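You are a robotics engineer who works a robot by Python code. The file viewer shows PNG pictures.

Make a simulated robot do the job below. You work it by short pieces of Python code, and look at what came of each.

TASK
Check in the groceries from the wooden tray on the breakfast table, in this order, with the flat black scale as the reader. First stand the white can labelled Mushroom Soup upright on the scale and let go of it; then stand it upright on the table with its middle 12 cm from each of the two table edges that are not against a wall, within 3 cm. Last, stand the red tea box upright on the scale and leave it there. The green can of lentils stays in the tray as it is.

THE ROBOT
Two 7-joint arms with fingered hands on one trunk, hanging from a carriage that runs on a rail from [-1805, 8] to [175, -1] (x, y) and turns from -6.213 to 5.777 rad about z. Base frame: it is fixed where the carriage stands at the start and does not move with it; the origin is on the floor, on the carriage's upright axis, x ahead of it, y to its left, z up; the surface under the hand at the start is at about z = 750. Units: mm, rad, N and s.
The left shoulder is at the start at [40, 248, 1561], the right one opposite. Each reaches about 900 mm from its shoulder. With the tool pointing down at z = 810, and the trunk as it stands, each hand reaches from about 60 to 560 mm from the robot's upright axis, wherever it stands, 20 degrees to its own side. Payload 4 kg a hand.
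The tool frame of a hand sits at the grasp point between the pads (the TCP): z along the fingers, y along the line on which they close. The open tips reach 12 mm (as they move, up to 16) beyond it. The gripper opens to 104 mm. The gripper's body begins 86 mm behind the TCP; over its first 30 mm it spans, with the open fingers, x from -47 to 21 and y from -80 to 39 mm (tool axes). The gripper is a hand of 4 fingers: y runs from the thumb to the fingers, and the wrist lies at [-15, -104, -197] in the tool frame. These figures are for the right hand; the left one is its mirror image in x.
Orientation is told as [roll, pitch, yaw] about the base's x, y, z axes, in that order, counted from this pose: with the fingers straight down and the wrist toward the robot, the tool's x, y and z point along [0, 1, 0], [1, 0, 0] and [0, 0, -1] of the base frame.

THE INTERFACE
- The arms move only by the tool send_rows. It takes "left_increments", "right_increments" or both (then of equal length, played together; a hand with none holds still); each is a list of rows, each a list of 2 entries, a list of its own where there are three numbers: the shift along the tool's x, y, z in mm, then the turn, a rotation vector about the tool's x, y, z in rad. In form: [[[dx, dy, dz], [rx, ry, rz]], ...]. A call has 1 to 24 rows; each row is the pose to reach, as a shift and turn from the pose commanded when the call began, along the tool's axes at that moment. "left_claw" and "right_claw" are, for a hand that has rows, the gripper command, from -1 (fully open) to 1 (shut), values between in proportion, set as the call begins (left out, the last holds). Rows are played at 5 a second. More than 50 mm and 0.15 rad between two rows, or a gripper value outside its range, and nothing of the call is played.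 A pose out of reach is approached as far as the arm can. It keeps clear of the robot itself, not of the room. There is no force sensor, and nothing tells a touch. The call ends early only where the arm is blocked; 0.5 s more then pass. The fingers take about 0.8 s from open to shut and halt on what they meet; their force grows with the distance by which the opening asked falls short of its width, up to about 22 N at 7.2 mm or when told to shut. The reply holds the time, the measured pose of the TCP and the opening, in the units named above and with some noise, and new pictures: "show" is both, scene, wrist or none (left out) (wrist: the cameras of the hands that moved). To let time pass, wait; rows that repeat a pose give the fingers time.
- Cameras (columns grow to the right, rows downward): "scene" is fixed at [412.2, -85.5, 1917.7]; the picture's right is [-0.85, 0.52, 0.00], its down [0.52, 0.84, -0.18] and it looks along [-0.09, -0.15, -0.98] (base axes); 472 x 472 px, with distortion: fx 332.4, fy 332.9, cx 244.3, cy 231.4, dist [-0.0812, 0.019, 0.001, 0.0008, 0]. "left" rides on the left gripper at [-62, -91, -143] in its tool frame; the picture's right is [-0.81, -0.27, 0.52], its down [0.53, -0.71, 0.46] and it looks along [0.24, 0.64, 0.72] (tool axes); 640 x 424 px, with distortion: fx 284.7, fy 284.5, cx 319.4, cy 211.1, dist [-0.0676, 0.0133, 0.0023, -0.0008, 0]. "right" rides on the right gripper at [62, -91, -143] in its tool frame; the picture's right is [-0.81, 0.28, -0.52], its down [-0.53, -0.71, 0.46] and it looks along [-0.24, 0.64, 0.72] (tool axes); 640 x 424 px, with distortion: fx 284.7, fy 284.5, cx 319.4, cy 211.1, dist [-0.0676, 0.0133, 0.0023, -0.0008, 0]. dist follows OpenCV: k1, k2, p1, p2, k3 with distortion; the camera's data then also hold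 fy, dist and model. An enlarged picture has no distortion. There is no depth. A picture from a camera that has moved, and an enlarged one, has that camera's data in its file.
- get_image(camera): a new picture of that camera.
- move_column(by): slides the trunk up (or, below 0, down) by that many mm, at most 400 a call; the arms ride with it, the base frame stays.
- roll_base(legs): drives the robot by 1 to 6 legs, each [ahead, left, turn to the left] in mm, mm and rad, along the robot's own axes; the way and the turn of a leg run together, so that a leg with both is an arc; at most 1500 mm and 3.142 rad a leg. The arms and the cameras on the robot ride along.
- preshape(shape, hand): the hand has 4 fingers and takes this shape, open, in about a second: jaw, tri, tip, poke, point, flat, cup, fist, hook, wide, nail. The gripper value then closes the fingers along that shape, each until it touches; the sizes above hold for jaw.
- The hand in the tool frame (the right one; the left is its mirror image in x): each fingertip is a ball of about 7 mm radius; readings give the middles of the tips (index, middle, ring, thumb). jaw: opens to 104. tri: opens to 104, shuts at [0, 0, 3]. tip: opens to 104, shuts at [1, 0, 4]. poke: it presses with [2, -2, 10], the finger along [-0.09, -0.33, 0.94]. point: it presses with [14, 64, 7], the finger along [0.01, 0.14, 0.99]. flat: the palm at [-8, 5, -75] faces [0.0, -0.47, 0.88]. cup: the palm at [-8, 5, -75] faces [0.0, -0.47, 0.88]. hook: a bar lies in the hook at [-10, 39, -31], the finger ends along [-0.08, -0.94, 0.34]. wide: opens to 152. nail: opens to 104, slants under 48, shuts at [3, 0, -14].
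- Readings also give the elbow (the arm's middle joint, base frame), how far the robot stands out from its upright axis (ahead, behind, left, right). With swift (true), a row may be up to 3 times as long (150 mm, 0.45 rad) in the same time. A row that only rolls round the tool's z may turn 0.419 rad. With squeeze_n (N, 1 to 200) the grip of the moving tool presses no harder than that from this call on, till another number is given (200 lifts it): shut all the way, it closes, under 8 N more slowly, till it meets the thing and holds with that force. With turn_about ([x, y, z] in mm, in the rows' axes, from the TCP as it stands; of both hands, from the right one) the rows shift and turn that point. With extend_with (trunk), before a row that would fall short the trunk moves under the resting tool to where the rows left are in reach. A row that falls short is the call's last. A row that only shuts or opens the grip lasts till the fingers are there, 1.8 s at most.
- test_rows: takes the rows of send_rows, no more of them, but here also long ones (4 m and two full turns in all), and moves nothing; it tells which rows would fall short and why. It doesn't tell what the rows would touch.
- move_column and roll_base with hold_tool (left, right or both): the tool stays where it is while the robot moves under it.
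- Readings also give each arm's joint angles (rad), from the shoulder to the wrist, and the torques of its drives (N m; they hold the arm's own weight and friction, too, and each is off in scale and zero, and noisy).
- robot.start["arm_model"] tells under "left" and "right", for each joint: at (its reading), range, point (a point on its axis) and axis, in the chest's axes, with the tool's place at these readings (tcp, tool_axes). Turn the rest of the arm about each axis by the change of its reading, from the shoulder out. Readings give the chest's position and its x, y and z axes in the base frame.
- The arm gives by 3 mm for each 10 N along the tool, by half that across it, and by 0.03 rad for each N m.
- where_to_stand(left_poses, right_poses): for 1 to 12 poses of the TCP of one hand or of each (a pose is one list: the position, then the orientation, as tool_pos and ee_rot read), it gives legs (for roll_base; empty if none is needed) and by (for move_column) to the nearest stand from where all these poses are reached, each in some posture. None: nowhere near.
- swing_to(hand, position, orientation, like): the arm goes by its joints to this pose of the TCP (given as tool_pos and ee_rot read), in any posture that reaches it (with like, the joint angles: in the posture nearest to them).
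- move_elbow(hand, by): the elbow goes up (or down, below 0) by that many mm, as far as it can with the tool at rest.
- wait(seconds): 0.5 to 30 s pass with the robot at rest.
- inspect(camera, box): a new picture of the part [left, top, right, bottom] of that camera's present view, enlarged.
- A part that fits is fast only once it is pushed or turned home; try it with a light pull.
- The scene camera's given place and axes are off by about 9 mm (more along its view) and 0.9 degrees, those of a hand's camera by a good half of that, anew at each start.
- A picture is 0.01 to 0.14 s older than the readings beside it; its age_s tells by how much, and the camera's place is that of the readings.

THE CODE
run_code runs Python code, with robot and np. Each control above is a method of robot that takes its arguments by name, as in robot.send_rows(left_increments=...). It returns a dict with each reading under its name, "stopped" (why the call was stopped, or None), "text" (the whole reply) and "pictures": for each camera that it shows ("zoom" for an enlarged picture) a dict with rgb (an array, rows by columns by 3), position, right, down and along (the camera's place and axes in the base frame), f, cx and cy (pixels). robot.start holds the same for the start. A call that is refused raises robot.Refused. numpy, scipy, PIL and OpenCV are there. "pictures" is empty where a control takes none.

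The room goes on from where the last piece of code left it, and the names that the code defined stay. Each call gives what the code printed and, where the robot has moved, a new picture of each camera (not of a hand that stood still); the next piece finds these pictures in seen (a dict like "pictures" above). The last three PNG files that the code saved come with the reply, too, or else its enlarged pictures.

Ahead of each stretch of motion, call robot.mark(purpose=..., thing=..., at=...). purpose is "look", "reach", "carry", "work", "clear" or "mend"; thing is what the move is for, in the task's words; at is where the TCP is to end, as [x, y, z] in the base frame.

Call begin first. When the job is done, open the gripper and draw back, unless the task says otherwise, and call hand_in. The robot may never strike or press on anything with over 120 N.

Request:
begin()

```text
The code runs in /workdir/runs/start0.
time: 0.0
left_tool_pos: [458.6, -30.8, 993.2]
left_ee_rot: [-0.001, -0.001, 0.001]
left_opening: 104.0
left_shape: jaw
left_fingertips: [[-5.4, 58.3, 3.5], [10.9, 59.3, 4.0], [28.0, 59.8, -0.2], [-0.1, -58.7, 1.4]]
left_joint angles: [0.501, 0.22, -1.307, 1.419, -0.091, -1.171, 1.349]
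left_joint torques: [12.48, -4.71, 3.73, 6.5, -0.67, 0.31, -0.01]
left_elbow: [199.5, 288.9, 1281.9]
right_tool_pos: [341.7, -439.9, 1006.8]
right_ee_rot: [0.001, 0.001, 0.0]
right_opening: 103.5
right_shape: jaw
right_fingertips: [[6.8, 58.3, 2.9], [-11.2, 59.5, 4.3], [-27.6, 59.0, 0.3], [-0.2, -59.2, 1.6]]
right_joint angles: [-0.571, 0.391, 0.318, 1.848, 0.658, -0.752, -0.257]
right_joint torques: [1.15, 9.33, 5.69, 7.79, 0.11, 0.61, -0.03]
right_elbow: [-95.4, -379.7, 1297.5]
trunk travel left (down, up): [-763.0, 0.0]
robot x, y, heading: [-2.0, 1.0, 0.001]
stands out: [535.0, 159.0, 363.0, 503.0]
chest position: [0.2, 0.5, 1560.7]
chest axes: [[1.0, 0.0, 0.0], [0.0, 1.0, 0.0], [0.0, 0.0, 1.0]]
at 0 s; pictures: scene, right, left
```

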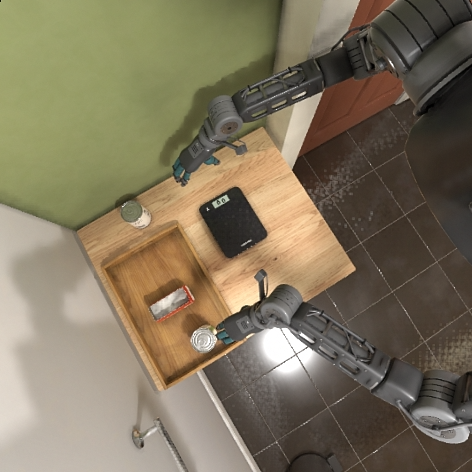

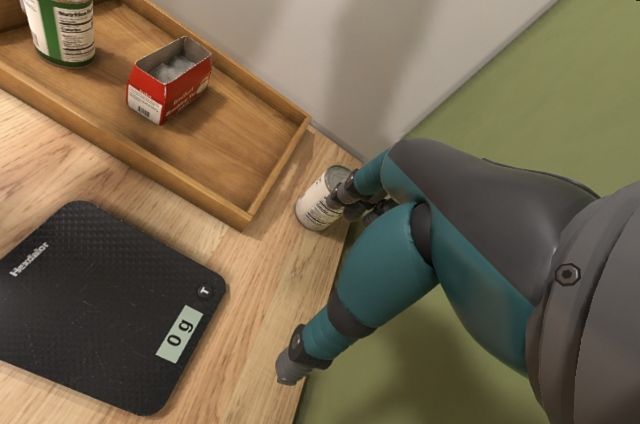

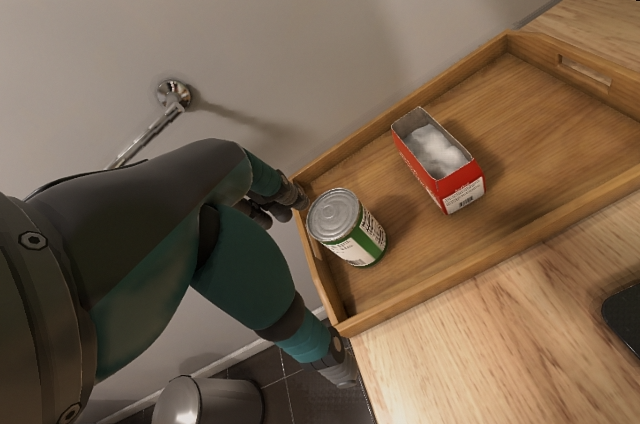

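```python
import numpy as np
from PIL import Image
print(robot.start.keys())
print(robot.start['text'])
for k,p in robot.start['pictures'].items():
    print(k,{a:b for a,b in p.items() if a!='rgb'})
print(robot.start['arm_model'])
z1=robot.inspect(camera='scene',box=[60,110,370,420])
z2=robot.inspect(camera='right',box=[270,140,390,260])
z3=robot.inspect(camera='scene',box=[100,180,180,260])
for z in (z1,z2,z3):
    print({a:b for a,b in z['pictures']['zoom'].items() if a!='rgb'}, z['pictures']['zoom']['rgb'].shape)
```

```text
dict_keys(['stopped', 'text', 'time', 'left_tool_pos', 'left_ee_rot', 'left_opening', 'left_shape', 'left_fingertips', 'left_joint angles', 'left_joint torques', 'left_elbow', 'right_tool_pos', 'right_ee_rot', 'right_opening', 'right_shape', 'right_fingertips', 'right_joint angles', 'right_joint torques', 'right_elbow', 'trunk travel left (down, up)', 'robot x, y, heading', 'stands out', 'chest position', 'chest axes', 'pictures', 'arm_model'])
time: 0.0
left_tool_pos: [458.6, -30.8, 993.2]
left_ee_rot: [-0.001, -0.001, 0.001]
left_opening: 104.0
left_shape: jaw
left_fingertips: [[-5.4, 58.3, 3.5], [10.9, 59.3, 4.0], [28.0, 59.8, -0.2], [-0.1, -58.7, 1.4]]
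left_joint angles: [0.501, 0.22, -1.307, 1.419, -0.091, -1.171, 1.349]
left_joint torques: [12.48, -4.71, 3.73, 6.5, -0.67, 0.31, -0.01]
left_elbow: [199.5, 288.9, 1281.9]
right_tool_pos: [341.7, -439.9, 1006.8]
right_ee_rot: [0.001, 0.001, 0.0]
right_opening: 103.5
right_shape: jaw
right_fingertips: [[6.8, 58.3, 2.9], [-11.2, 59.5, 4.3], [-27.6, 59.0, 0.3], [-0.2, -59.2, 1.6]]
right_joint angles: [-0.571, 0.391, 0.318, 1.848, 0.658, -0.752, -0.257]
right_joint torques: [1.15, 9.33, 5.69, 7.79, 0.11, 0.61, -0.03]
right_elbow: [-95.4, -379.7, 1297.5]
trunk travel left (down, up): [-763.0, 0.0]
robot x, y, heading: [-2.0, 1.0, 0.001]
stands out: [535.0, 159.0, 363.0, 503.0]
chest position: [0.2, 0.5, 1560.7]
chest axes: [[1.0, 0.0, 0.0], [0.0, 1.0, 0.0], [0.0, 0.0, 1.0]]
scene {'position': array([ 412.2,  -85.5, 1917.7]), 'right': array([-0.8522,  0.5232,  0.    ]), 'down': array([ 0.515 ,  0.8388, -0.1767]), 'along': array([-0.0924, -0.1506, -0.9843]), 'f': 332.4, 'cx': 244.3, 'cy': 231.4, 'fy': 332.9, 'dist': array([-0.0812,  0.019 ,  0.001 ,  0.0008,  0.    ]), 'model': 'radial', 'age_s': 0.062}
right {'position': array([ 251.6, -376.5, 1151. ]), 'right': array([ 0.2746, -0.8106,  0.5171]), 'down': array([-0.7136, -0.5324, -0.4554]), 'along': array([ 0.6444, -0.244 , -0.7247]), 'f': 284.7, 'cx': 319.4, 'cy': 211.1, 'fy': 284.5, 'dist': array([-0.0676,  0.0133,  0.0023, -0.0008,  0.    ]), 'model': 'radial', 'age_s': 0.024}
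left {'position': array([ 365.5,  -92.7, 1134.9]), 'right': array([-0.2734, -0.8105, -0.5179]), 'down': array([-0.7133,  0.532 , -0.4563]), 'along': array([ 0.6454,  0.2447, -0.7235]), 'f': 284.7, 'cx': 319.4, 'cy': 211.1, 'fy': 284.5, 'dist': array([-0.0676,  0.0133,  0.0023, -0.0008,  0.    ]), 'model': 'radial', 'age_s': 0.044}
{'left': {'at': [0.50021, 0.21921, -1.30708, 1.41913, -0.09128, -1.17181, 1.34827], 'range': [[-1.15192, 2.96706], [-0.40143, 2.56563], [-2.56563, 2.56563], [0.03491, 2.51327], [-2.86234, 2.86234], [-2.00713, 2.00713], [-3.00197, 3.00197]], 'point': [[40.0, 176.5, 0.0], [40.0, 248.3, 0.0], [85.6, 269.4, -83.3], [202.0, 289.9, -279.7], [259.3, 199.8, -326.6], [354.1, -15.1, -371.5], [387.2, -15.0, -415.4]], 'axis': [[0.0, -1.0, 0.0], [0.8775, 0.0, 0.4796], [-0.4681, -0.2175, 0.8565], [-0.8199, -0.2545, -0.5128], [-0.3964, 0.8987, 0.1879], [-0.7789, -0.2208, -0.587], [-0.6019, -0.0001, 0.7986]], 'slides': [False, False, False, False, False, False, False], 'tcp': [458.5, -30.0, -568.7], 'tool_axes': [[-0.0002, 1.0, 0.0], [1.0, 0.0002, 0.0001], [0.0001, 0.0, -1.0]]}, 'right': {'at': [-0.57072, 0.39095, 0.31713, 1.84795, 0.65781, -0.75294, -0.25604], 'range': [[-1.15192, 2.96706], [-0.40143, 2.56563], [-2.56563, 2.56563], [0.03491, 2.51327], [-2.86234, 2.86234], [-2.00713, 2.00713], [-3.00197, 3.00197]], 'point': [[40.0, -176.5, 0.0], [40.0, -248.3, 0.0], [-8.6, -285.4, -75.7], [-95.5, -380.8, -265.1], [5.8, -413.9, -312.4], [237.1, -455.3, -356.6], [270.1, -455.3, -400.5]], 'axis': [[0.0, -1.0, 0.0], [-0.8415, 0.0, 0.5403], [-0.4995, -0.381, -0.778], [-0.0669, -0.8785, 0.4731], [0.9674, -0.1731, -0.1846], [-0.2022, -0.9674, -0.1524], [0.6018, 0.0, -0.7986]], 'slides': [False, False, False, False, False, False, False], 'tcp': [341.5, -440.3, -553.8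], 'tool_axes': [[-0.0001, 1.0, 0.0], [1.0, 0.0001, 0.0], [0.0, 0.0, -1.0]]}}
{'position': array([ 412.2,  -85.5, 1917.7]), 'right': array([-0.8522,  0.5232,  0.    ]), 'down': array([ 0.515 ,  0.8388, -0.1767]), 'along': array([-0.0924, -0.1506, -0.9843]), 'f': 485.0, 'cx': 282.2, 'cy': 183.8, 'age_s': 0.062} (472, 472, 3)
{'position': array([ 251.6, -376.5, 1151. ]), 'right': array([ 0.2746, -0.8106,  0.5171]), 'down': array([-0.7136, -0.5324, -0.4554]), 'along': array([ 0.6444, -0.244 , -0.7247]), 'f': 993.2, 'cx': 282.2, 'cy': 250.9, 'age_s': 0.024} (422, 640, 3)
{'position': array([ 412.2,  -85.5, 1917.7]), 'right': array([-0.8522,  0.5232,  0.    ]), 'down': array([ 0.515 ,  0.8388, -0.1767]), 'along': array([-0.0924, -0.1506, -0.9843]), 'f': 1901.8, 'cx': 841.0, 'cy': 302.6, 'age_s': 0.062} (472, 472, 3)
at 0 s; pictures: 002_zoom.png, 003_zoom.png, 004_zoom.png
```

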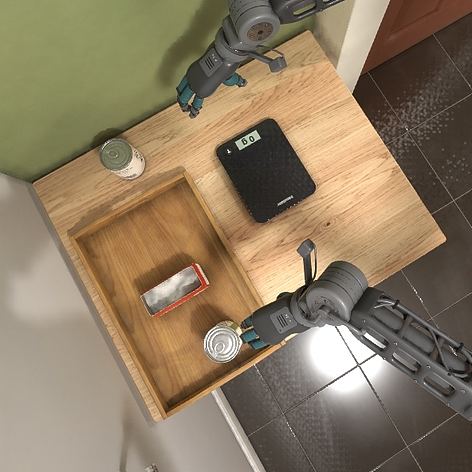

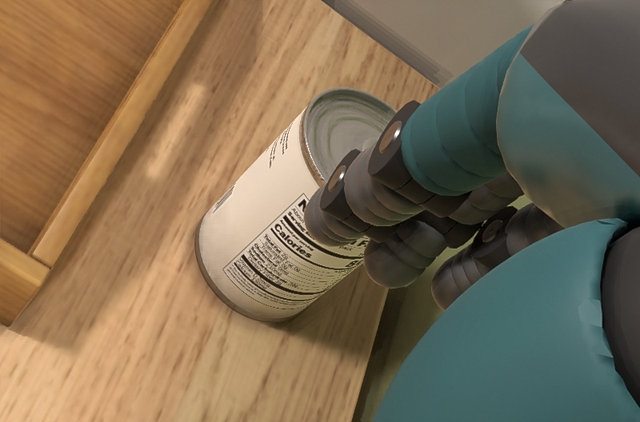

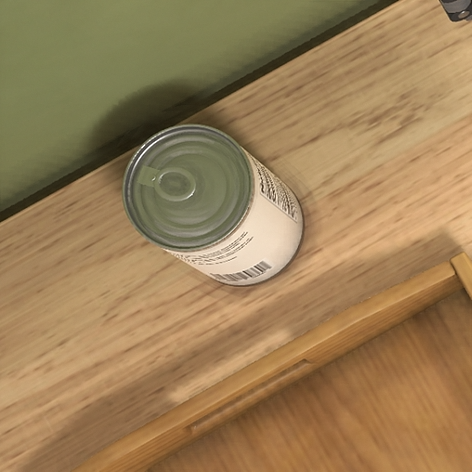

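```python
z4=robot.inspect(camera='left',box=[370,90,510,230])
z5=robot.inspect(camera='right',box=[110,20,230,140])
z6=robot.inspect(camera='scene',box=[135,265,235,365])
for z in (z4,z5,z6):
    print({a:b for a,b in z['pictures']['zoom'].items() if a!='rgb'}, z['pictures']['zoom']['rgb'].shape)
```

```text
{'position': array([ 365.5,  -92.7, 1134.9]), 'right': array([-0.2734, -0.8105, -0.5179]), 'down': array([-0.7133,  0.532 , -0.4563]), 'along': array([ 0.6454,  0.2447, -0.7235]), 'f': 821.4, 'cx': -41.1, 'cy': 366.9, 'age_s': 0.044} (422, 640, 3)
{'position': array([ 251.6, -376.5, 1151. ]), 'right': array([ 0.2746, -0.8106,  0.5171]), 'down': array([-0.7136, -0.5324, -0.4554]), 'along': array([ 0.6444, -0.244 , -0.7247]), 'f': 908.2, 'cx': 819.5, 'cy': 652.4, 'age_s': 0.024} (422, 640, 3)
{'position': array([ 412.2,  -85.5, 1917.7]), 'right': array([-0.8522,  0.5232,  0.    ]), 'down': array([ 0.515 ,  0.8388, -0.1767]), 'along': array([-0.0924, -0.1506, -0.9843]), 'f': 1530.0, 'cx': 514.3, 'cy': -154.7, 'age_s': 0.062} (472, 472, 3)
at 0 s; pictures: 005_zoom.png, 006_zoom.png, 007_zoom.png
```

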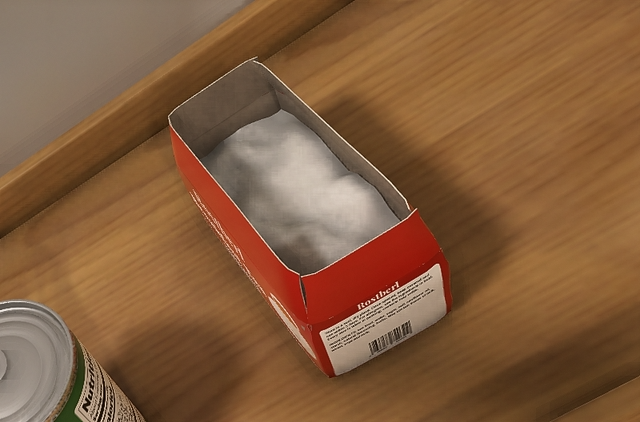

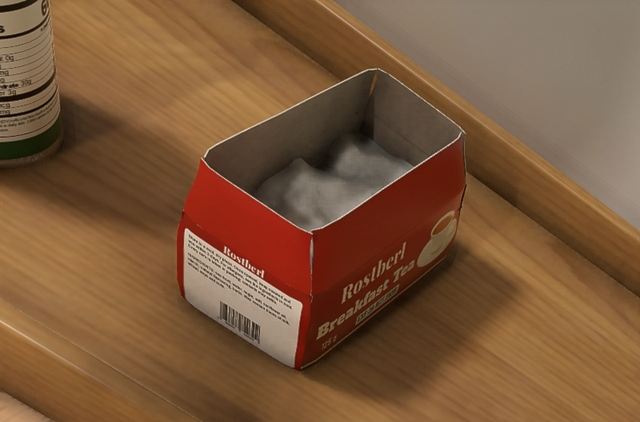

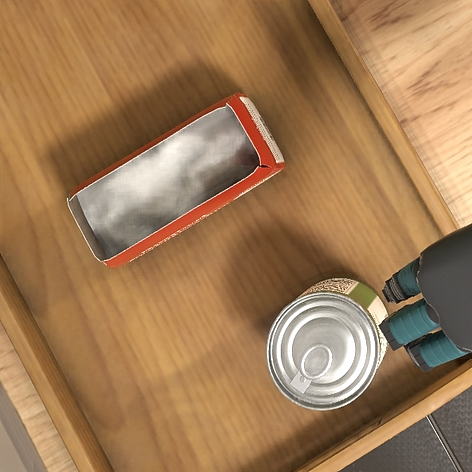

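```python
z7=robot.inspect(camera='left',box=[290,170,400,280])
z8=robot.inspect(camera='scene',box=[180,170,290,280])
z9=robot.inspect(camera='right',box=[0,180,260,424])
for z in (z7,z8,z9):
    print({a:b for a,b in z['pictures']['zoom'].items() if a!='rgb'}, z['pictures']['zoom']['rgb'].shape)
```

```text
{'position': array([ 365.5,  -92.7, 1134.9]), 'right': array([-0.2734, -0.8105, -0.5179]), 'down': array([-0.7133,  0.532 , -0.4563]), 'along': array([ 0.6454,  0.2447, -0.7235]), 'f': 1083.5, 'cx': 221.2, 'cy': 157.9, 'age_s': 0.044} (422, 640, 3)
{'position': array([ 412.2,  -85.5, 1917.7]), 'right': array([-0.8522,  0.5232,  0.    ]), 'down': array([ 0.515 ,  0.8388, -0.1767]), 'along': array([-0.0924, -0.1506, -0.9843]), 'f': 1417.9, 'cx': 276.2, 'cy': 263.6, 'age_s': 0.062} (472, 472, 3)
{'position': array([ 251.6, -376.5, 1151. ]), 'right': array([ 0.2746, -0.8106,  0.5171]), 'down': array([-0.7136, -0.5324, -0.4554]), 'along': array([ 0.6444, -0.244 , -0.7247]), 'f': 455.5, 'cx': 566.3, 'cy': 55.0, 'age_s': 0.024} (422, 640, 3)
at 0 s; pictures: 008_zoom.png, 009_zoom.png, 010_zoom.png
```

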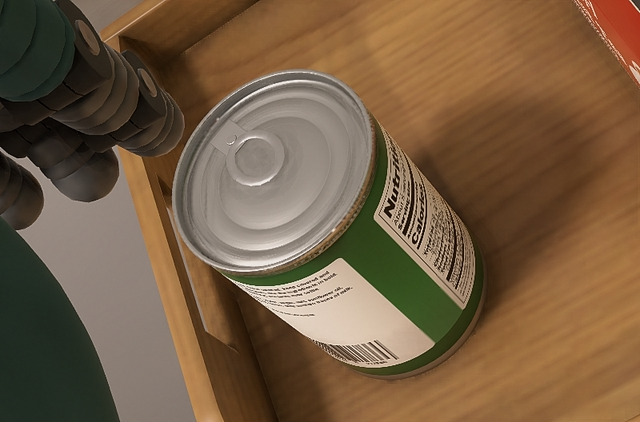

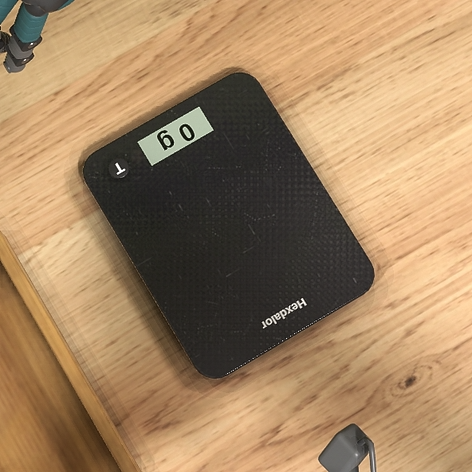

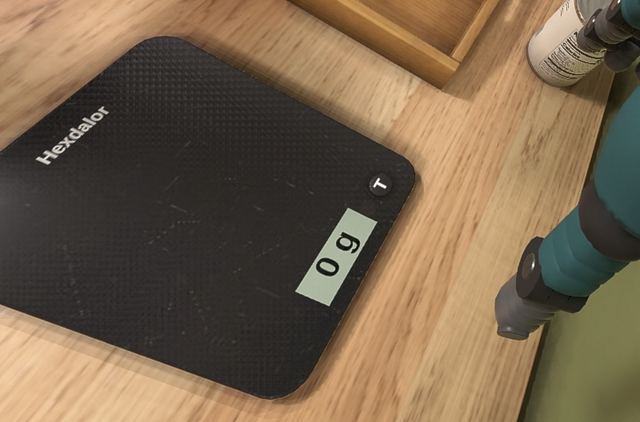

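```python
import cv2
P0=robot.start['pictures']
def ray(p,u,v):
    fx=p['f']; fy=p.get('fy',p['f'])
    if p.get('dist') is not None:
        K=np.array([[fx,0,p['cx']],[0,fy,p['cy']],[0,0,1]])
        xy=cv2.undistortPointsIter(np.array([[[u,v]]],float),K,np.array(p['dist'],float),None,None,(3,100,1e-9))[0,0]
    else:
        xy=np.array([(u-p['cx'])/fx,(v-p['cy'])/fy])
    d=xy[0]*np.array(p['right'])+xy[1]*np.array(p['down'])+np.array(p['along'])
    return np.array(p['position'],float),d/np.linalg.norm(d)
def onz(p,u,v,z):
    o,d=ray(p,u,v); return o+d*(z-o[2])/d[2]
def tri(obs):
    A=np.zeros((3,3));b=np.zeros(3);rs=[]
    for p,u,v in obs:
        o,d=ray(p,u,v);M=np.eye(3)-np.outer(d,d);A+=M;b+=M@o;rs.append((o,d))
    X=np.linalg.solve(A,b)
    return X,[np.linalg.norm(np.cross(X-o,d)) for o,d in rs]
def proj(p,X):
    X=np.atleast_2d(X)-np.array(p['position'])
    x=X@np.array(p['right']);y=X@np.array(p['down']);z=X@np.array(p['along'])
    x=x/z;y=y/z
    if p.get('dist') is not None:
        k1,k2,p1,p2,k3=p['dist'];r2=x*x+y*y;c=1+k1*r2+k2*r2**2+k3*r2**3
        x,y=x*c+2*p1*x*y+p2*(r2+2*x*x),y*c+p1*(r2+2*y*y)+2*p2*x*y
    return np.stack([p['f']*x+p['cx'],p.get('fy',p['f'])*y+p['cy']],1)
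Z=lambda z:z['pictures']['zoom']
np.set_printoptions(precision=1,suppress=True)
# box top corners
print('box')
for nm,obs in dict(
 nearL=[(Z(z4),301,276),(Z(z5),204,157),(Z(z6),262,165)],
 nearR=[(Z(z4),414,210),(Z(z5),312,232),(Z(z6),229,103)],
 farL=[(Z(z4),169,118),(Z(z5),376,69),(Z(z6),105,262)],
 farR=[(Z(z4),255,59),(Z(z5),465,134),(Z(z6),68,200)],
 T=[(Z(z8),120,168),(Z(z9),380,184)],
 d1=[(Z(z8),138,142),(Z(z9),376,221)],
 d2=[(Z(z8),199,107),(Z(z9),329,306)],
 d3=[(Z(z8),214,131),(Z(z9),296,293)],
 d4=[(Z(z8),152,166),(Z(z9),348,208)],
 H=[(Z(z8),305,303),(Z(z9),42,160)],
 cantop=[(Z(z3),187,187),(Z(z2),352,140)],
 green=[(Z(z6),323,350),(Z(z7),274,171)],
).items():
    X,e=tri(obs);print(nm,X,np.array(e))
    if len(obs)==3: print('   hand cams', tri(obs[:2]))
S=Z(z1)
for nm,(u,v) in dict(c1=(311,31),c2=(446,239),c3=(32,183),c4=(152,424)).items():
    print(nm,onz(S,u,v,750))
```

```text
box
nearL [ 577.  -147.6  831.3] [3.7 1.8 3.5]
   hand cams (array([ 577.4, -145.6,  830.2]), [np.float64(2.2558664904761048), np.float64(2.255866490476162)])
nearR [ 575.9 -196.7  831.2] [3.7 2.1 3.4]
   hand cams (array([ 576.2, -194.8,  830.4]), [np.float64(2.4679984800998316), np.float64(2.467998480099748)])
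farL [ 701.8 -147.6  831.8] [2.8 1.2 3.2]
   hand cams (array([ 703.1, -145.7,  830.4]), [np.float64(1.2218546608329304), np.float64(1.221854660833031)])
farR [ 703.9 -197.3  830.3] [3.  1.8 3.5]
   hand cams (array([ 704.2, -195.4,  829.6]), [np.float64(1.6523218266895126), np.float64(1.6523218266895137)])
T [ 372.5 -400.   761.6] [0.4 0.4]
d1 [ 347.8 -412.4  757.6] [0.6 0.6]
d2 [ 287.  -414.2  748.7] [0.7 0.7]
d3 [ 286.8 -390.1  746.2] [0.7 0.7]
d4 [ 348.2 -389.1  754.6] [0.6 0.6]
H [ 298.6 -221.4  758.8] [2. 2.]
cantop [ 596.1 -494.2  857.9] [6.2 6.2]
green [598.1 -19.  855.5] [5. 5.]
c1 [  28.4 -568.1  750. ]
c2 [ 38.3  55.8 750. ]
c3 [ 823.2 -586.1  750. ]
c4 [838.7  50.  750. ]
at 0 s; pictures: none, as the robot has not moved
```

```python
zs={}
def zoom(name,cam,c,h):
    z=robot.inspect(camera=cam,box=[c[0]-h,c[1]-h,c[0]+h,c[1]+h]); zs[name]=Z(z); return Z(z)
def sheet(names,fn,cols=2):
    ims=[zs[n]['rgb'] for n in names]
    H=max(i.shape[0] for i in ims);W=max(i.shape[1] for i in ims)
    rows=(len(ims)+cols-1)//cols
    out=np.zeros((rows*H,cols*W,3),np.uint8)
    for k,i in enumerate(ims):
        out[(k//cols)*H:(k//cols)*H+i.shape[0],(k%cols)*W:(k%cols)*W+i.shape[1]]=i
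    Image.fromarray(out).save(fn); print(fn,names,W,H)
zoom('s_nr','scene',(176,225),35);zoom('s_fr','scene',(100,255),35);zoom('s_fl','scene',(165,380),35);zoom('s_c2','scene',(340,268),35)
zoom('r_nr','right',(245,215),40);zoom('r_fr','right',(308,120),40)
zoom('l_nl','left',(342,330),40);zoom('l_fr','left',(510,42),40)
sheet(['s_nr','s_fr','s_fl','s_c2'],'a.png');sheet(['r_nr','r_fr','l_nl','l_fr'],'b.png')
```

```text
a.png ['s_nr', 's_fr', 's_fl', 's_c2'] 472 472
b.png ['r_nr', 'r_fr', 'l_nl', 'l_fr'] 640 422
at 0 s; pictures: a.png, b.png
```

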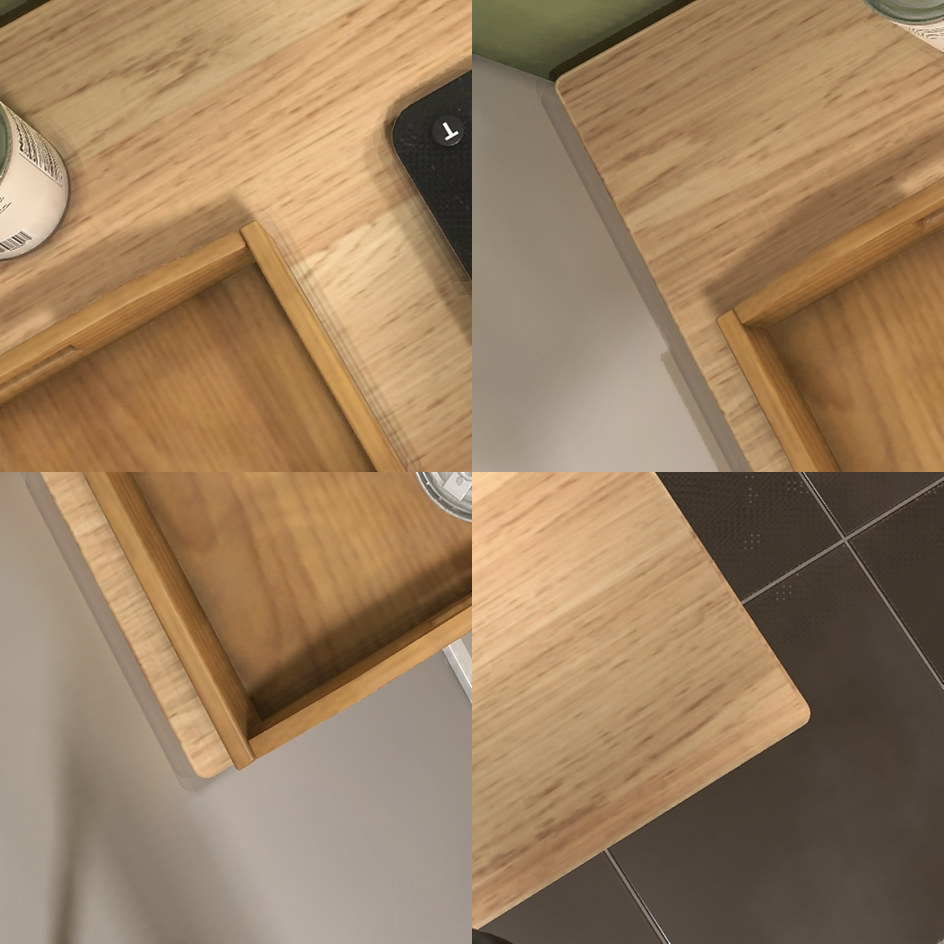

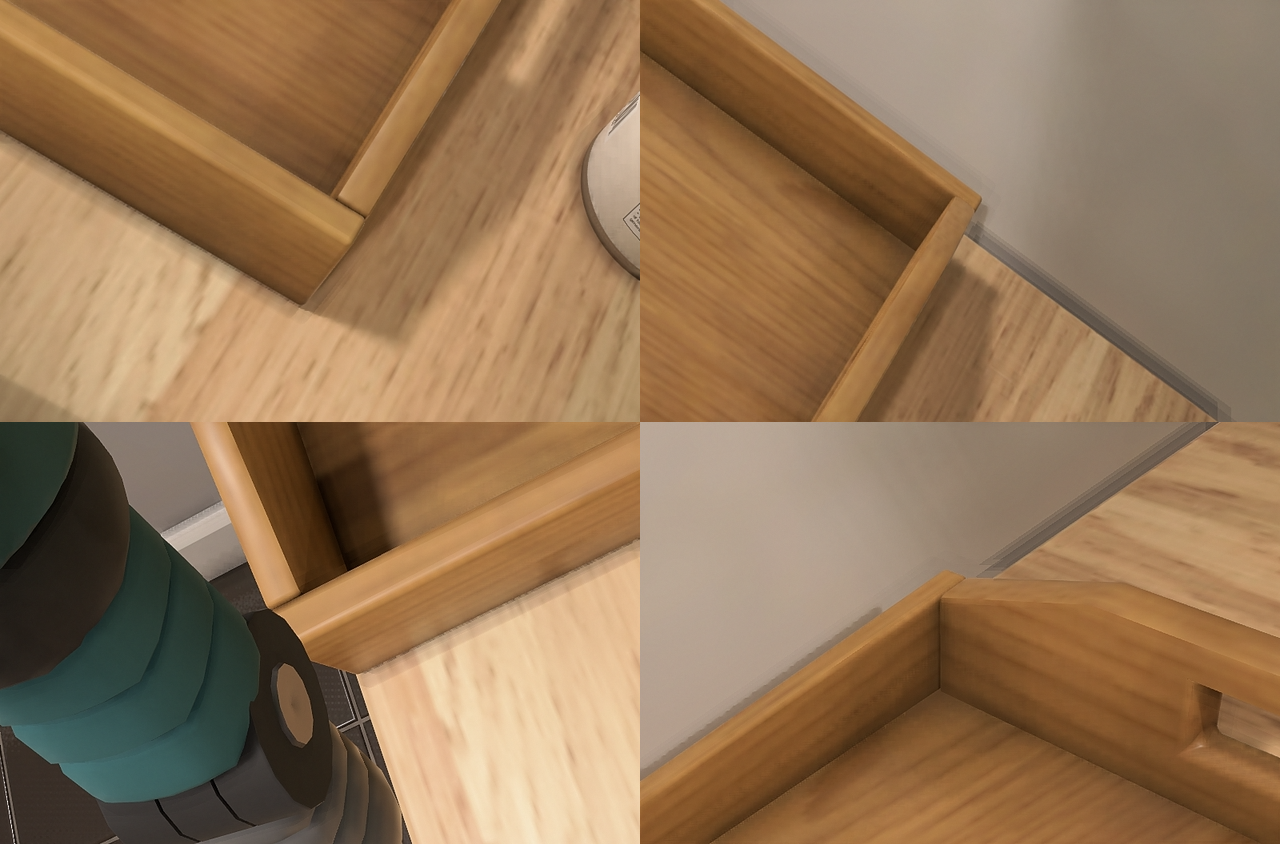

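```python
def ortho(p,x0,x1,y0,y1,z,res=1.0):
    xs=np.arange(x1,x0,-res);ys=np.arange(y1,y0,-res)
    X,Y=np.meshgrid(xs,ys,indexing='ij')
    uv=proj(p,np.stack([X.ravel(),Y.ravel(),np.full(X.size,z)],1)).reshape(X.shape+(2,)).astype(np.float32)
    return cv2.remap(p['rgb'],uv[...,0],uv[...,1],cv2.INTER_CUBIC,borderValue=0)
def ortho_multi(ps,*a,**k):
    out=None
    for p in ps:
        o=ortho(p,*a,**k)
        q=dict(p);q['rgb']=np.full_like(p['rgb'],255)
        m=ortho(q,*a,**k).min(2)>=254
        if out is None: out=np.zeros_like(o)
        out[m]=o[m]
    return out
tiles={}
tiles['scene']=[Z(robot.inspect(camera='scene',box=[x,y,x+110,y+110])) for x in (65,160,255) for y in (115,205,295)]
tiles['right']=[Z(robot.inspect(camera='right',box=[x,y,x+210,y+150])) for x in (0,180) for y in (0,137,274)]
tiles['left']=[Z(robot.inspect(camera='left',box=[x,y,x+210,y+150])) for x in (270,430) for y in (0,137,274)]
O={c:ortho_multi(tiles[c],0,860,-620,100,750) for c in tiles}
Image.fromarray(np.hstack([O['scene'],O['right'],O['left']])).save('a.png')
Image.fromarray(O['scene']).save('b.png')
Image.fromarray(O['scene']).resize((180,215)).save('c.png')
```

```text
at 0 s; pictures: b.png, c.png
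```

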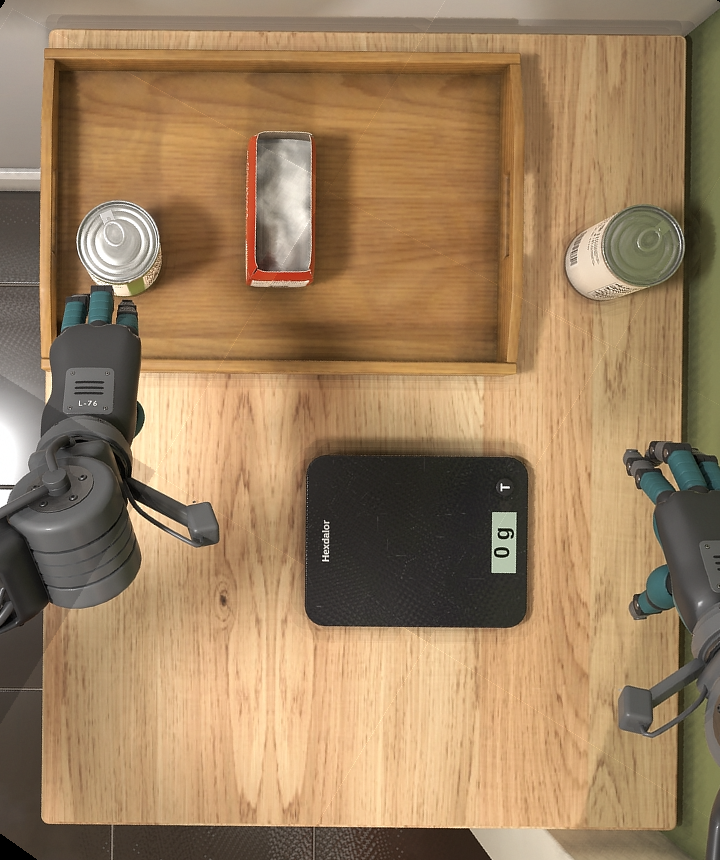

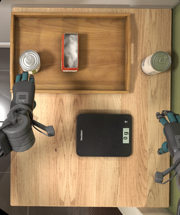

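View /workdir/runs/start0/a.png

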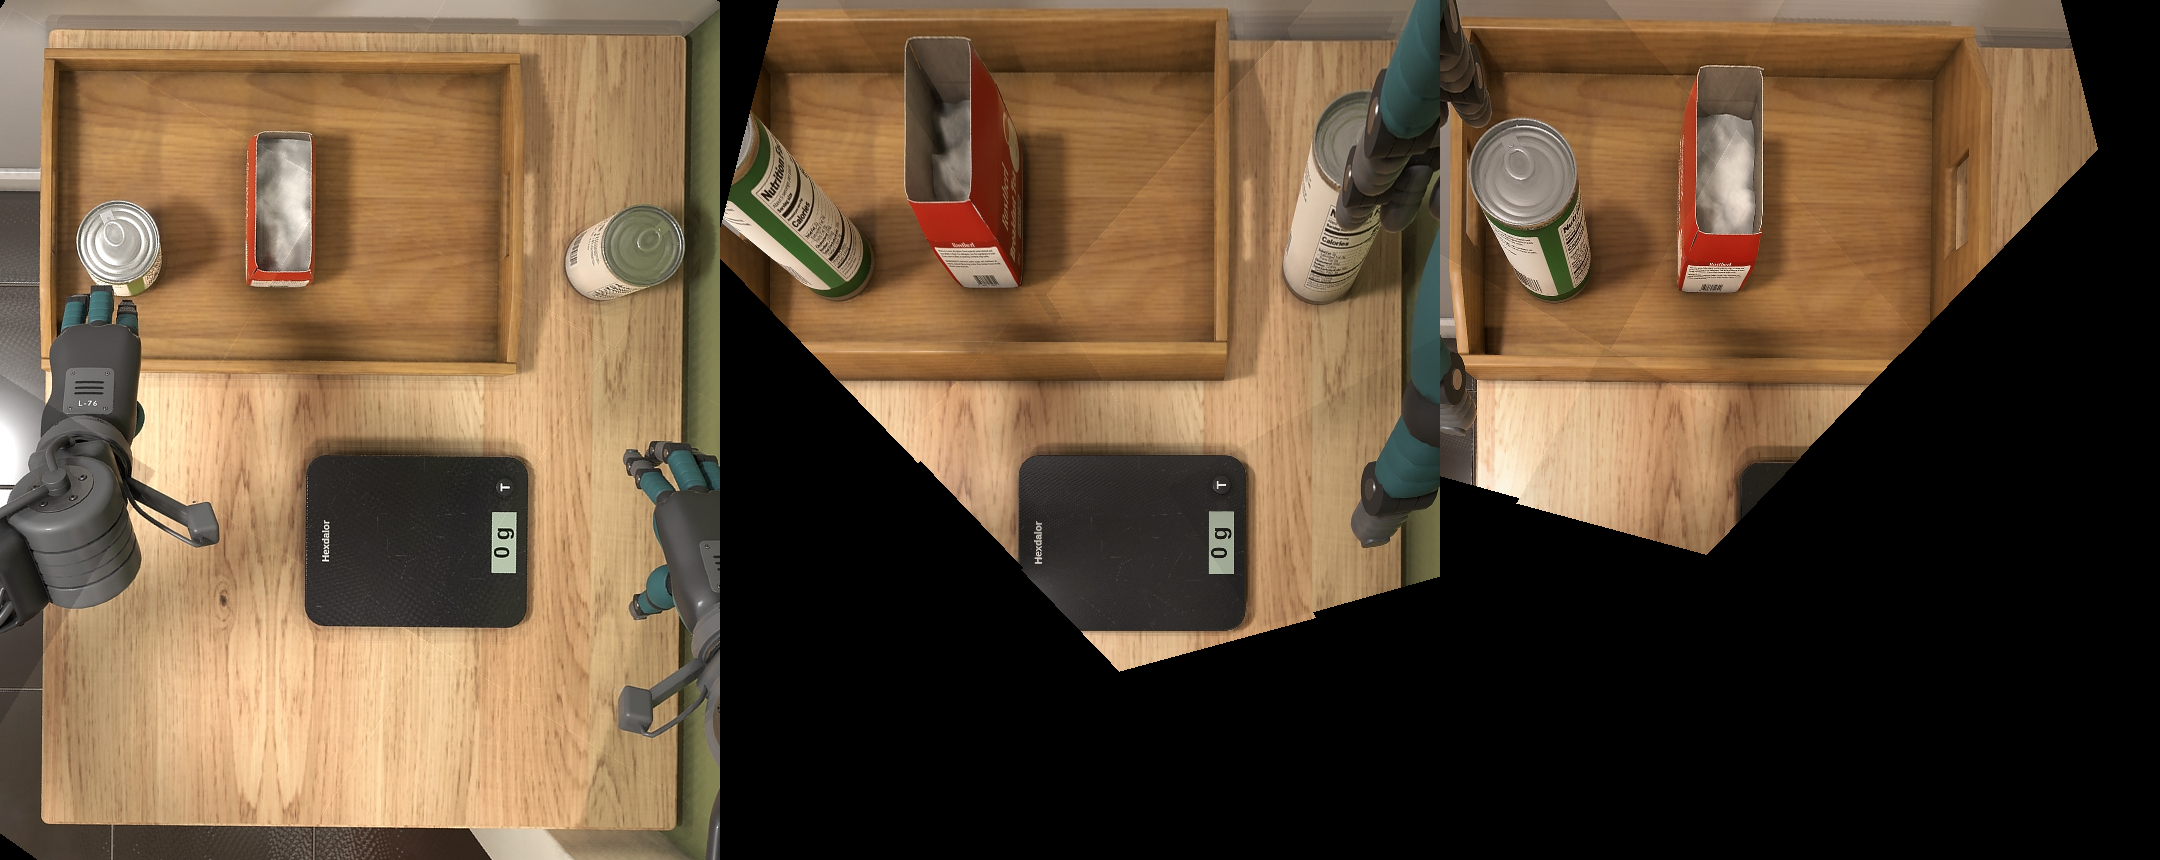

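```python
from scipy.optimize import least_squares
from scipy.spatial.transform import Rotation as Rot
def hp(im):
    g=cv2.cvtColor(im,cv2.COLOR_RGB2GRAY).astype(np.float32)
    return cv2.GaussianBlur(g,(0,0),1.0)-cv2.GaussianBlur(g,(0,0),6)
Hh={c:hp(O[c]) for c in O}
def match(a,b,r,c,h=22,s=16):
    t=Hh[a][r-h:r+h+1,c-h:c+h+1]; w=Hh[b][r-h-s:r+h+s+1,c-h-s:c+h+s+1]
    if (O[b][r-h-s:r+h+s+1,c-h-s:c+h+s+1].max(2)==0).any(): return None
    m=cv2.matchTemplate(w,t,cv2.TM_CCOEFF_NORMED);_,v,_,(j,i)=cv2.minMaxLoc(m)
    if 0<i<2*s and 0<j<2*s:
        di=(m[i-1,j]-m[i+1,j])/(2*(m[i-1,j]-2*m[i,j]+m[i+1,j]));dj=(m[i,j-1]-m[i,j+1])/(2*(m[i,j-1]-2*m[i,j]+m[i,j+1]))
        return v,i-s+di,j-s+dj
pts_table=[(410,c) for c in range(180,600,40)]+[(r,560) for r in range(340,600,45)]+[(r,570) for r in (80,125,170)]+[(470,250),(500,260),(460,200),(100,610),(350,610)]
pts_tray=[(r,c) for r in (110,160,210,260,300) for c in (400,450)]+[(110,200),(310,210)]
feats=[]
for kind,pts in (('table',pts_table),('tray',pts_tray)):
  for r,c in pts:
    ob=[('scene',np.array([860-r,100-c,750.]))];s=''
    for b in ('right','left'):
        m=match('scene',b,r,c)
        if m and m[0]>0.55:
            ob.append((b,np.array([860-r-m[1],100-c-m[2],750.])));s+=' %s %.2f %.1f %.1f'%(b,*m)
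    print(kind,r,c,s)
    if len(ob)>1: feats.append((kind,[(cam,(X-P0[cam]['position'])/np.linalg.norm(X-P0[cam]['position'])) for cam,X in ob]))
```

```text
table 410 180  left 0.98 8.9 -9.0
table 410 220  left 0.99 8.8 -9.1
table 410 260  right 0.98 7.2 1.1 left 0.98 9.1 -9.2
table 410 300  right 0.98 6.9 0.8 left 0.96 8.8 -9.4
table 410 340  right 0.93 6.4 0.6
table 410 380  right 0.89 6.1 0.4
table 410 420  right 0.90 5.9 0.2
table 410 460  right 0.90 5.4 -0.0
table 410 500  right 0.96 5.1 -0.1
table 410 540  right 0.94 4.6 -0.1
table 410 580  right 0.94 4.3 -0.2
table 340 560  right 0.95 4.9 -0.8
table 385 560  right 0.92 4.4 -0.4
table 430 560  right 0.95 4.5 0.0
table 475 560  right 0.95 5.0 0.5
table 520 560  right 0.97 4.4 0.9
table 565 560  right 0.96 3.7 1.3
table 80 570  right 0.94 5.1 -3.5 left 0.74 12.0 -13.1
table 125 570  right 0.95 4.9 -3.1 left 0.63 11.9 -12.6
table 170 570 
table 470 250  left 0.99 8.9 -9.0
table 500 260 
table 460 200  left 0.99 9.0 -9.0
table 100 610 
table 350 610  right 0.99 3.9 -0.9
tray 110 400  right 0.96 -1.2 -5.2 left 0.96 4.3 -8.3
tray 110 450  right 0.96 -2.0 -5.8 left 0.97 4.8 -7.1
tray 160 400  right 0.98 -1.0 -5.6 left 0.98 4.9 -7.1
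tray 160 450  right 0.73 -1.5 -4.9 left 0.97 5.2 -7.4
tray 210 400  right 0.76 -0.4 -5.1 left 0.92 5.4 -7.2
tray 210 450  right 0.96 -0.8 -4.3 left 0.96 5.7 -7.1
tray 260 400  right 0.96 0.2 -4.1 left 0.96 6.0 -7.1
tray 260 450  right 0.96 -0.3 -4.4 left 0.96 6.1 -7.0
tray 300 400  right 0.94 0.6 -4.1 left 0.92 6.5 -7.3
tray 300 450  right 0.95 0.1 -3.6
tray 110 200  left 0.95 3.1 -9.4
tray 310 210  right 0.93 2.7 -6.0 left 0.73 6.1 -8.6
at 0 s; pictures: none, as the robot has not moved
```

```python
def R_(cam,p,u,v): return (cam,ray(p,u,v)[1])
F=list(feats)
F+=[('boxtop',[R_('left',Z(z4),301,276),R_('right',Z(z5),204,157),R_('scene',Z(z6),262,165)]),
 ('boxtop',[R_('left',Z(z4),414,210),R_('right',Z(z5),312,232),R_('scene',Z(z6),229,103)]),
 ('boxtop',[R_('left',Z(z4),169,118),R_('right',Z(z5),376,69),R_('scene',Z(z6),105,262)]),
 ('boxtop',[R_('left',Z(z4),255,59),R_('right',Z(z5),465,134),R_('scene',Z(z6),68,200)]),
 ('rim',[R_('scene',zs['s_nr'],240,232),R_('right',zs['r_nr'],365,217)]),
 ('rim',[R_('scene',zs['s_fr'],733-472,311),R_('right',zs['r_fr'],975-640,209),R_('left',zs['l_fr'],965-640,577-422)]),
]
for (a,b,c,d) in [(138,142,376,221),(199,107,329,306),(214,131,296,293),(152,166,348,208)]:
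    F.append(('scale',[R_('scene',Z(z8),a,b),R_('right',Z(z9),c,d)]))
# scale matches
for r,c in [(542,326),(542,503)]:
    m=match('scene','right',r,c,h=24,s=14);print(m)
    F.append(('scale',[(cam,(X-P0[cam]['position'])/np.linalg.norm(X-P0[cam]['position'])) for cam,X in [('scene',np.array([860-r,100-c,750.])),('right',np.array([860-r-m[1],100-c-m[2],750.]))]]))
def oray(cam,col,row):
    X=np.array([860-row,100-col,750.]);d=X-P0[cam]['position'];return (cam,d/np.linalg.norm(d))
F.append(('scale',[oray('right',1023-720,463),oray('left',1745-1440,470)]))
F.pop()
kinds=['table','tray','boxtop','rim','scale'];cams=['scene','right','left']
z0=[750,758,830,790,765]
x0=np.concatenate([np.zeros(18),z0]+[ (lambda o,d:(o+d*(z0[kinds.index(k)]-o[2])/d[2])[:2])(P0[ob[0][0]]['position'],ob[0][1]) for k,ob in F])
sig={'scene':(6,0.009),'right':(3,0.006),'left':(3,0.006)}
def res(x):
    r=[]
    C={}
    for i,c in enumerate(cams):
        r+=list(x[6*i:6*i+3]/sig[c][0])+list(x[6*i+3:6*i+6]/sig[c][1])
        C[c]=(P0[c]['position']+x[6*i:6*i+3],Rot.from_rotvec(x[6*i+3:6*i+6]).as_matrix())
    for n,(k,ob) in enumerate(F):
        X=np.array([*x[23+2*n:25+2*n],x[18+kinds.index(k)]])
        s=0.3 if k in('table','tray','scale') else 0.9
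        for c,d in ob:
            r+=list(np.cross(X-C[c][0],C[c][1]@d)/s)
    return np.array(r)
sol=least_squares(res,x0,x_scale='jac')
x=sol.x;cov=np.linalg.inv(sol.jac.T@sol.jac)
print(sol.cost,len(sol.fun))
for i,c in enumerate(cams): print(c,x[6*i:6*i+3],np.degrees(x[6*i+3:6*i+6]).round(2).tolist())
print(dict(zip(kinds,x[18:23].round(1))),np.sqrt(np.diag(cov))[18:23])
for n,(k,ob) in enumerate(F):
    if k not in('table','tray'): print(k,x[23+2*n:25+2*n])
COR={c:(x[6*i:6*i+3].copy(),Rot.from_rotvec(x[6*i+3:6*i+6]).as_matrix()) for i,c in enumerate(cams)}
def camR(p): return np.stack([p['right'],p['down'],p['along']],1)
CORL={c:(camR(P0[c]).T@COR[c][0],camR(P0[c]).T@COR[c][1]@camR(P0[c])) for c in cams}
def fix(p,c):
    q=dict(p);R=camR(p);q['position']=np.array(p['position'])+R@CORL[c][0];R2=R@CORL[c][1]
    q['right'],q['down'],q['along']=R2.T;return q
zt=x[18]
OS=ortho_multi([fix(p,'scene') for p in tiles['scene']],0,860,-620,100,zt)
Image.fromarray(OS).save('a.png')
```

```text
None
Traceback (most recent call last):
  File "code8", line 16, in <module>
    F.append(('scale',[(cam,(X-P0[cam]['position'])/np.linalg.norm(X-P0[cam]['position'])) for cam,X in [('scene',np.array([860-r,100-c,750.])),('right',np.array([860-r-m[1],100-c-m[2],750.]))]]))
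                                                                                                                                                                         ~^^^
TypeError: 'NoneType' object is not subscriptable
at 0 s; pictures: none, as the robot has not moved
```

```python
for r,c in [(535,326),(542,503)]:
    m=match('scene','right',r,c,h=11,s=11) if c<400 else match('scene','right',r,c,h=24,s=14);print(m)
    if m and m[0]>0.6: F.append(('scale',[(cam,(X-P0[cam]['position'])/np.linalg.norm(X-P0[cam]['position'])) for cam,X in [('scene',np.array([860-r,100-c,750.])),('right',np.array([860-r-m[1],100-c-m[2],750.]))]]))
kinds=['table','tray','boxtop','rim','scale'];cams=['scene','right','left']
z0=[750,758,830,790,765]
x0=np.concatenate([np.zeros(18),z0]+[ (lambda o,d:(o+d*(z0[kinds.index(k)]-o[2])/d[2])[:2])(P0[ob[0][0]]['position'],ob[0][1]) for k,ob in F])
sig={'scene':(6,0.009),'right':(3,0.006),'left':(3,0.006)}
def res(x):
    r=[]
    C={}
    for i,c in enumerate(cams):
        r+=list(x[6*i:6*i+3]/sig[c][0])+list(x[6*i+3:6*i+6]/sig[c][1])
        C[c]=(P0[c]['position']+x[6*i:6*i+3],Rot.from_rotvec(x[6*i+3:6*i+6]).as_matrix())
    for n,(k,ob) in enumerate(F):
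        X=np.array([*x[23+2*n:25+2*n],x[18+kinds.index(k)]])
        s=0.3 if k in('table','tray','scale') else 0.9
        for c,d in ob:
            r+=list(np.cross(X-C[c][0],C[c][1]@d)/s)
    return np.array(r)
sol=least_squares(res,x0,x_scale='jac')
x=sol.x;cov=np.linalg.inv(sol.jac.T@sol.jac)
print(sol.cost,len(sol.fun))
for i,c in enumerate(cams): print(c,x[6*i:6*i+3],np.degrees(x[6*i+3:6*i+6]).round(2).tolist())
print(dict(zip(kinds,x[18:23].round(1))),np.sqrt(np.diag(cov))[18:23])
for n,(k,ob) in enumerate(F):
    if k not in('table','tray'): print(k,x[23+2*n:25+2*n])
COR={c:(x[6*i:6*i+3].copy(),Rot.from_rotvec(x[6*i+3:6*i+6]).as_matrix()) for i,c in enumerate(cams)}
def camR(p): return np.stack([p['right'],p['down'],p['along']],1)
CORL={c:(camR(P0[c]).T@COR[c][0],camR(P0[c]).T@COR[c][1]@camR(P0[c])) for c in cams}
def fix(p,c):
    q=dict(p);R=camR(p);q['position']=np.array(p['position'])+R@CORL[c][0];R2=R@CORL[c][1]
    q['right'],q['down'],q['along']=R2.T;return q
zt=x[18]
OS=ortho_multi([fix(p,'scene') for p in tiles['scene']],0,860,-620,100,zt)
Image.fromarray(OS).save('a.png')
```

```text
(0.9751807451248169, np.float32(1.5544722), np.float32(-7.7637916))
(0.956920325756073, np.float32(0.14739539), np.float32(-2.558627))
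44.29418078108281 351
scene [ 0.9 -6.1  1.7] [0.49, 0.44, 0.33]
right [-1.4  4.4 -0.3] [0.09, 0.02, -0.18]
left [ 1.2 -2.9 -0.2] [-0.35, 0.05, 0.26]
{'table': np.float64(749.1), 'tray': np.float64(757.8), 'boxtop': np.float64(838.0), 'rim': np.float64(792.4), 'scale': np.float64(767.3)} [4.  3.9 3.5 3.8 3.9]
boxtop [ 570.5 -147. ]
boxtop [ 569.4 -195.2]
boxtop [ 693.6 -146.6]
boxtop [ 694.8 -195.5]
rim [ 488.3 -398.4]
rim [ 775.9 -400.2]
scale [ 343.  -406.4]
scale [ 283.3 -406.7]
scale [ 283.  -383.1]
scale [ 343.  -383.1]
scale [ 319.1 -220.6]
scale [ 313.3 -394.8]
at 0 s; pictures: a.png
```

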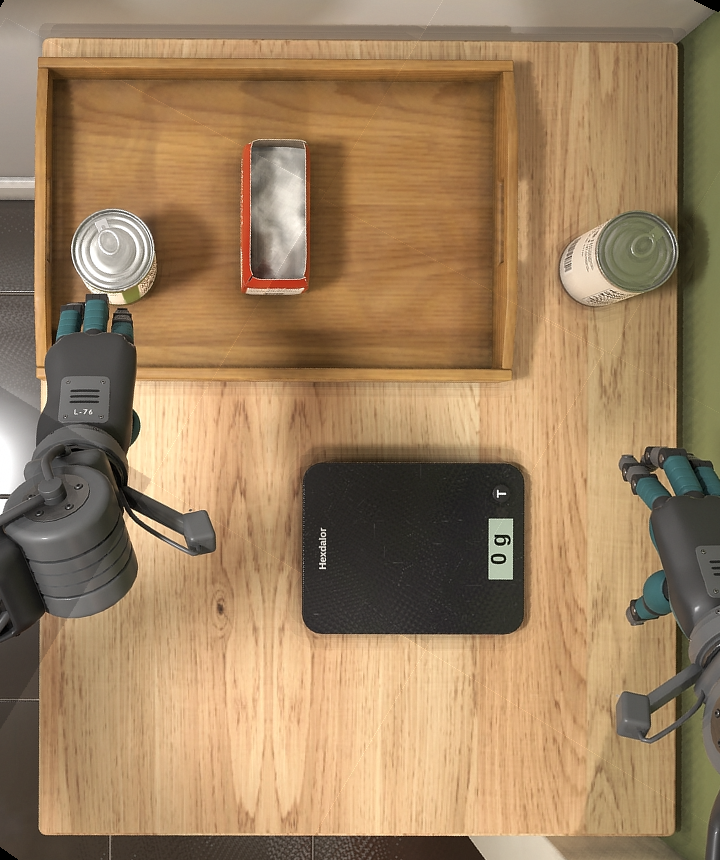

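```python
def circ(c,r,z,n=80):
    a=np.linspace(0,2*np.pi,n);return np.stack([c[0]+r*np.cos(a),c[1]+r*np.sin(a),np.full(n,z)],1)
def draw(p,curves,scale=1):
    im=p['rgb'].copy()
    if scale!=1: im=cv2.resize(im,None,fx=scale,fy=scale,interpolation=cv2.INTER_CUBIC)
    for C in curves:
        uv=(proj(p,C)+0.5)*scale-0.5
        cv2.polylines(im,[np.round(uv*16).astype(np.int32)],False,(0,255,255),1,cv2.LINE_AA,4)
    return im
ps,pr=fix(Z(z3),'scene'),fix(Z(z2),'right')
top_s=[(123,190),(186,125),(251,188),(188,251),(141,143),(233,143),(143,234)]
bot_s=[(303,222),(246,287),(287,266),(297,196)]
top_r=[(301,135),(340,88),(312,102),(372,96),(308,165)]
bot_r=[(195,245),(208,288),(240,313),(275,323),(200,222)]
def rs(q):
    r=[]
    for p,pts,z in ((ps,top_s,q[3]),(ps,bot_s,zt+1),(pr,top_r,q[3]),(pr,bot_r,zt+1)):
        for u,v in pts: r.append(np.linalg.norm(onz(p,u,v,z)[:2]-q[:2])-q[2])
    return r
s=least_squares(rs,[591,-497,37,858]);print(s.x,np.array(s.fun));can=s.x
a=draw(ps,[circ(can,can[2],can[3]),circ(can,can[2],zt)]);b=draw(pr,[circ(can,can[2],can[3]),circ(can,can[2],zt)])
Image.fromarray(np.hstack([a[:422],b])).save('a.png')
pl,pr5=fix(Z(z4),'left'),fix(Z(z5),'right')
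print('box bottom',onz(pl,331,378,758),onz(pl,451,308,758),onz(pr5,181,293,758),onz(pr5,301,369,758))
print('box shoulder',tri([(pl,309,325),(pr5,184,214)]),tri([(pl,444,251),(pr5,311,297)]))
# thumb/finger shape in the tool frame
pR=fix(P0['right'],'right');tcp=np.array(robot.start['right_tool_pos'])
for nm,(u,v),xx in [('thumb tip',(290,372),0),('th1',(305,345),0),('th2',(345,315),0),('th3',(395,260),0),('idx tip',(335,200),6),('idx1',(355,187),6),('idx2',(395,168),6)]:
    o,d=ray(pR,u,v);X=o+d*(tcp[1]+xx-o[1])/d[1]-tcp;print(nm,np.array([X[1],X[0],-X[2]]))
poses=[[591,-494,828,0,0,-0.3],[591,-494,920,0,0,-0.3],[313,-300,848,0,0,0],[145,-59,828,0,0,0.8],[632,-171,792,0,0,1.571],[313,-300,802,0,0,1.571]]
print(robot.where_to_stand(right_poses=poses)['text'])
print(robot.where_to_stand(right_poses=poses[:4])['text'])
print(robot.test_rows(right_increments=[[[-20,100,30],[0,0,0.1]],[[-54,250,80],[0,0,0.3]],[[-54,250,178],[0,0,0.3]]])['text'])
```

```text
[ 590.9 -495.4   37.6  856.2] [-0.4 -0.5 -2.  -0.6  1.3 -2.  -1.3 -0.6  0.7 -0.   0.4  0.6  0.4 -0.7
  0.7  1.7  0.   1.9  0.   0.7 -0.4]
box bottom [ 566.6 -142.   758. ] [ 567.5 -202.1  758. ] [ 568.4 -140.2  758. ] [ 568.6 -200.2  758. ]
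box shoulder (array([ 567.6, -142.1,  806.8]), [np.float64(0.28093856643177745), np.float64(0.2809385664317033)]) (array([ 565.1, -201.4,  808.8]), [np.float64(0.4611606481029982), np.float64(0.46116064810283364)])
thumb tip [  0.  -61.9   8.2]
th1 [  0.  -48.5   0.2]
th2 [  0.  -38.  -32.2]
th3 [  0.  -18.9 -62.3]
idx tip [ 6.  66.3 12.2]
idx1 [  6.   59.7 -16.6]
idx2 [  6.   42.3 -60.1]
legs: [[150.0, -0.6, 0.0], [0.0, 0.0, 0.262]]
by: -200.0
legs: [[79.2, -0.3, 0.0]]
by: -200.0
right hand would fall short: row 3 (row 3: the arm is stretched; short by 77.0 mm and 0.0 rad; the last pose is in reach with the trunk moved by -200.0 mm; with extend_with the robot looks for a place from which the rows are in reach)
right fingertips at the last pose, as now bent (base frame): [[649.0, -506.0, 826.0], [645.0, -522.0, 825.0], [640.0, -539.0, 829.0], [535.0, -477.0, 827.0]]
at 0 s; pictures: scene, a.png
```

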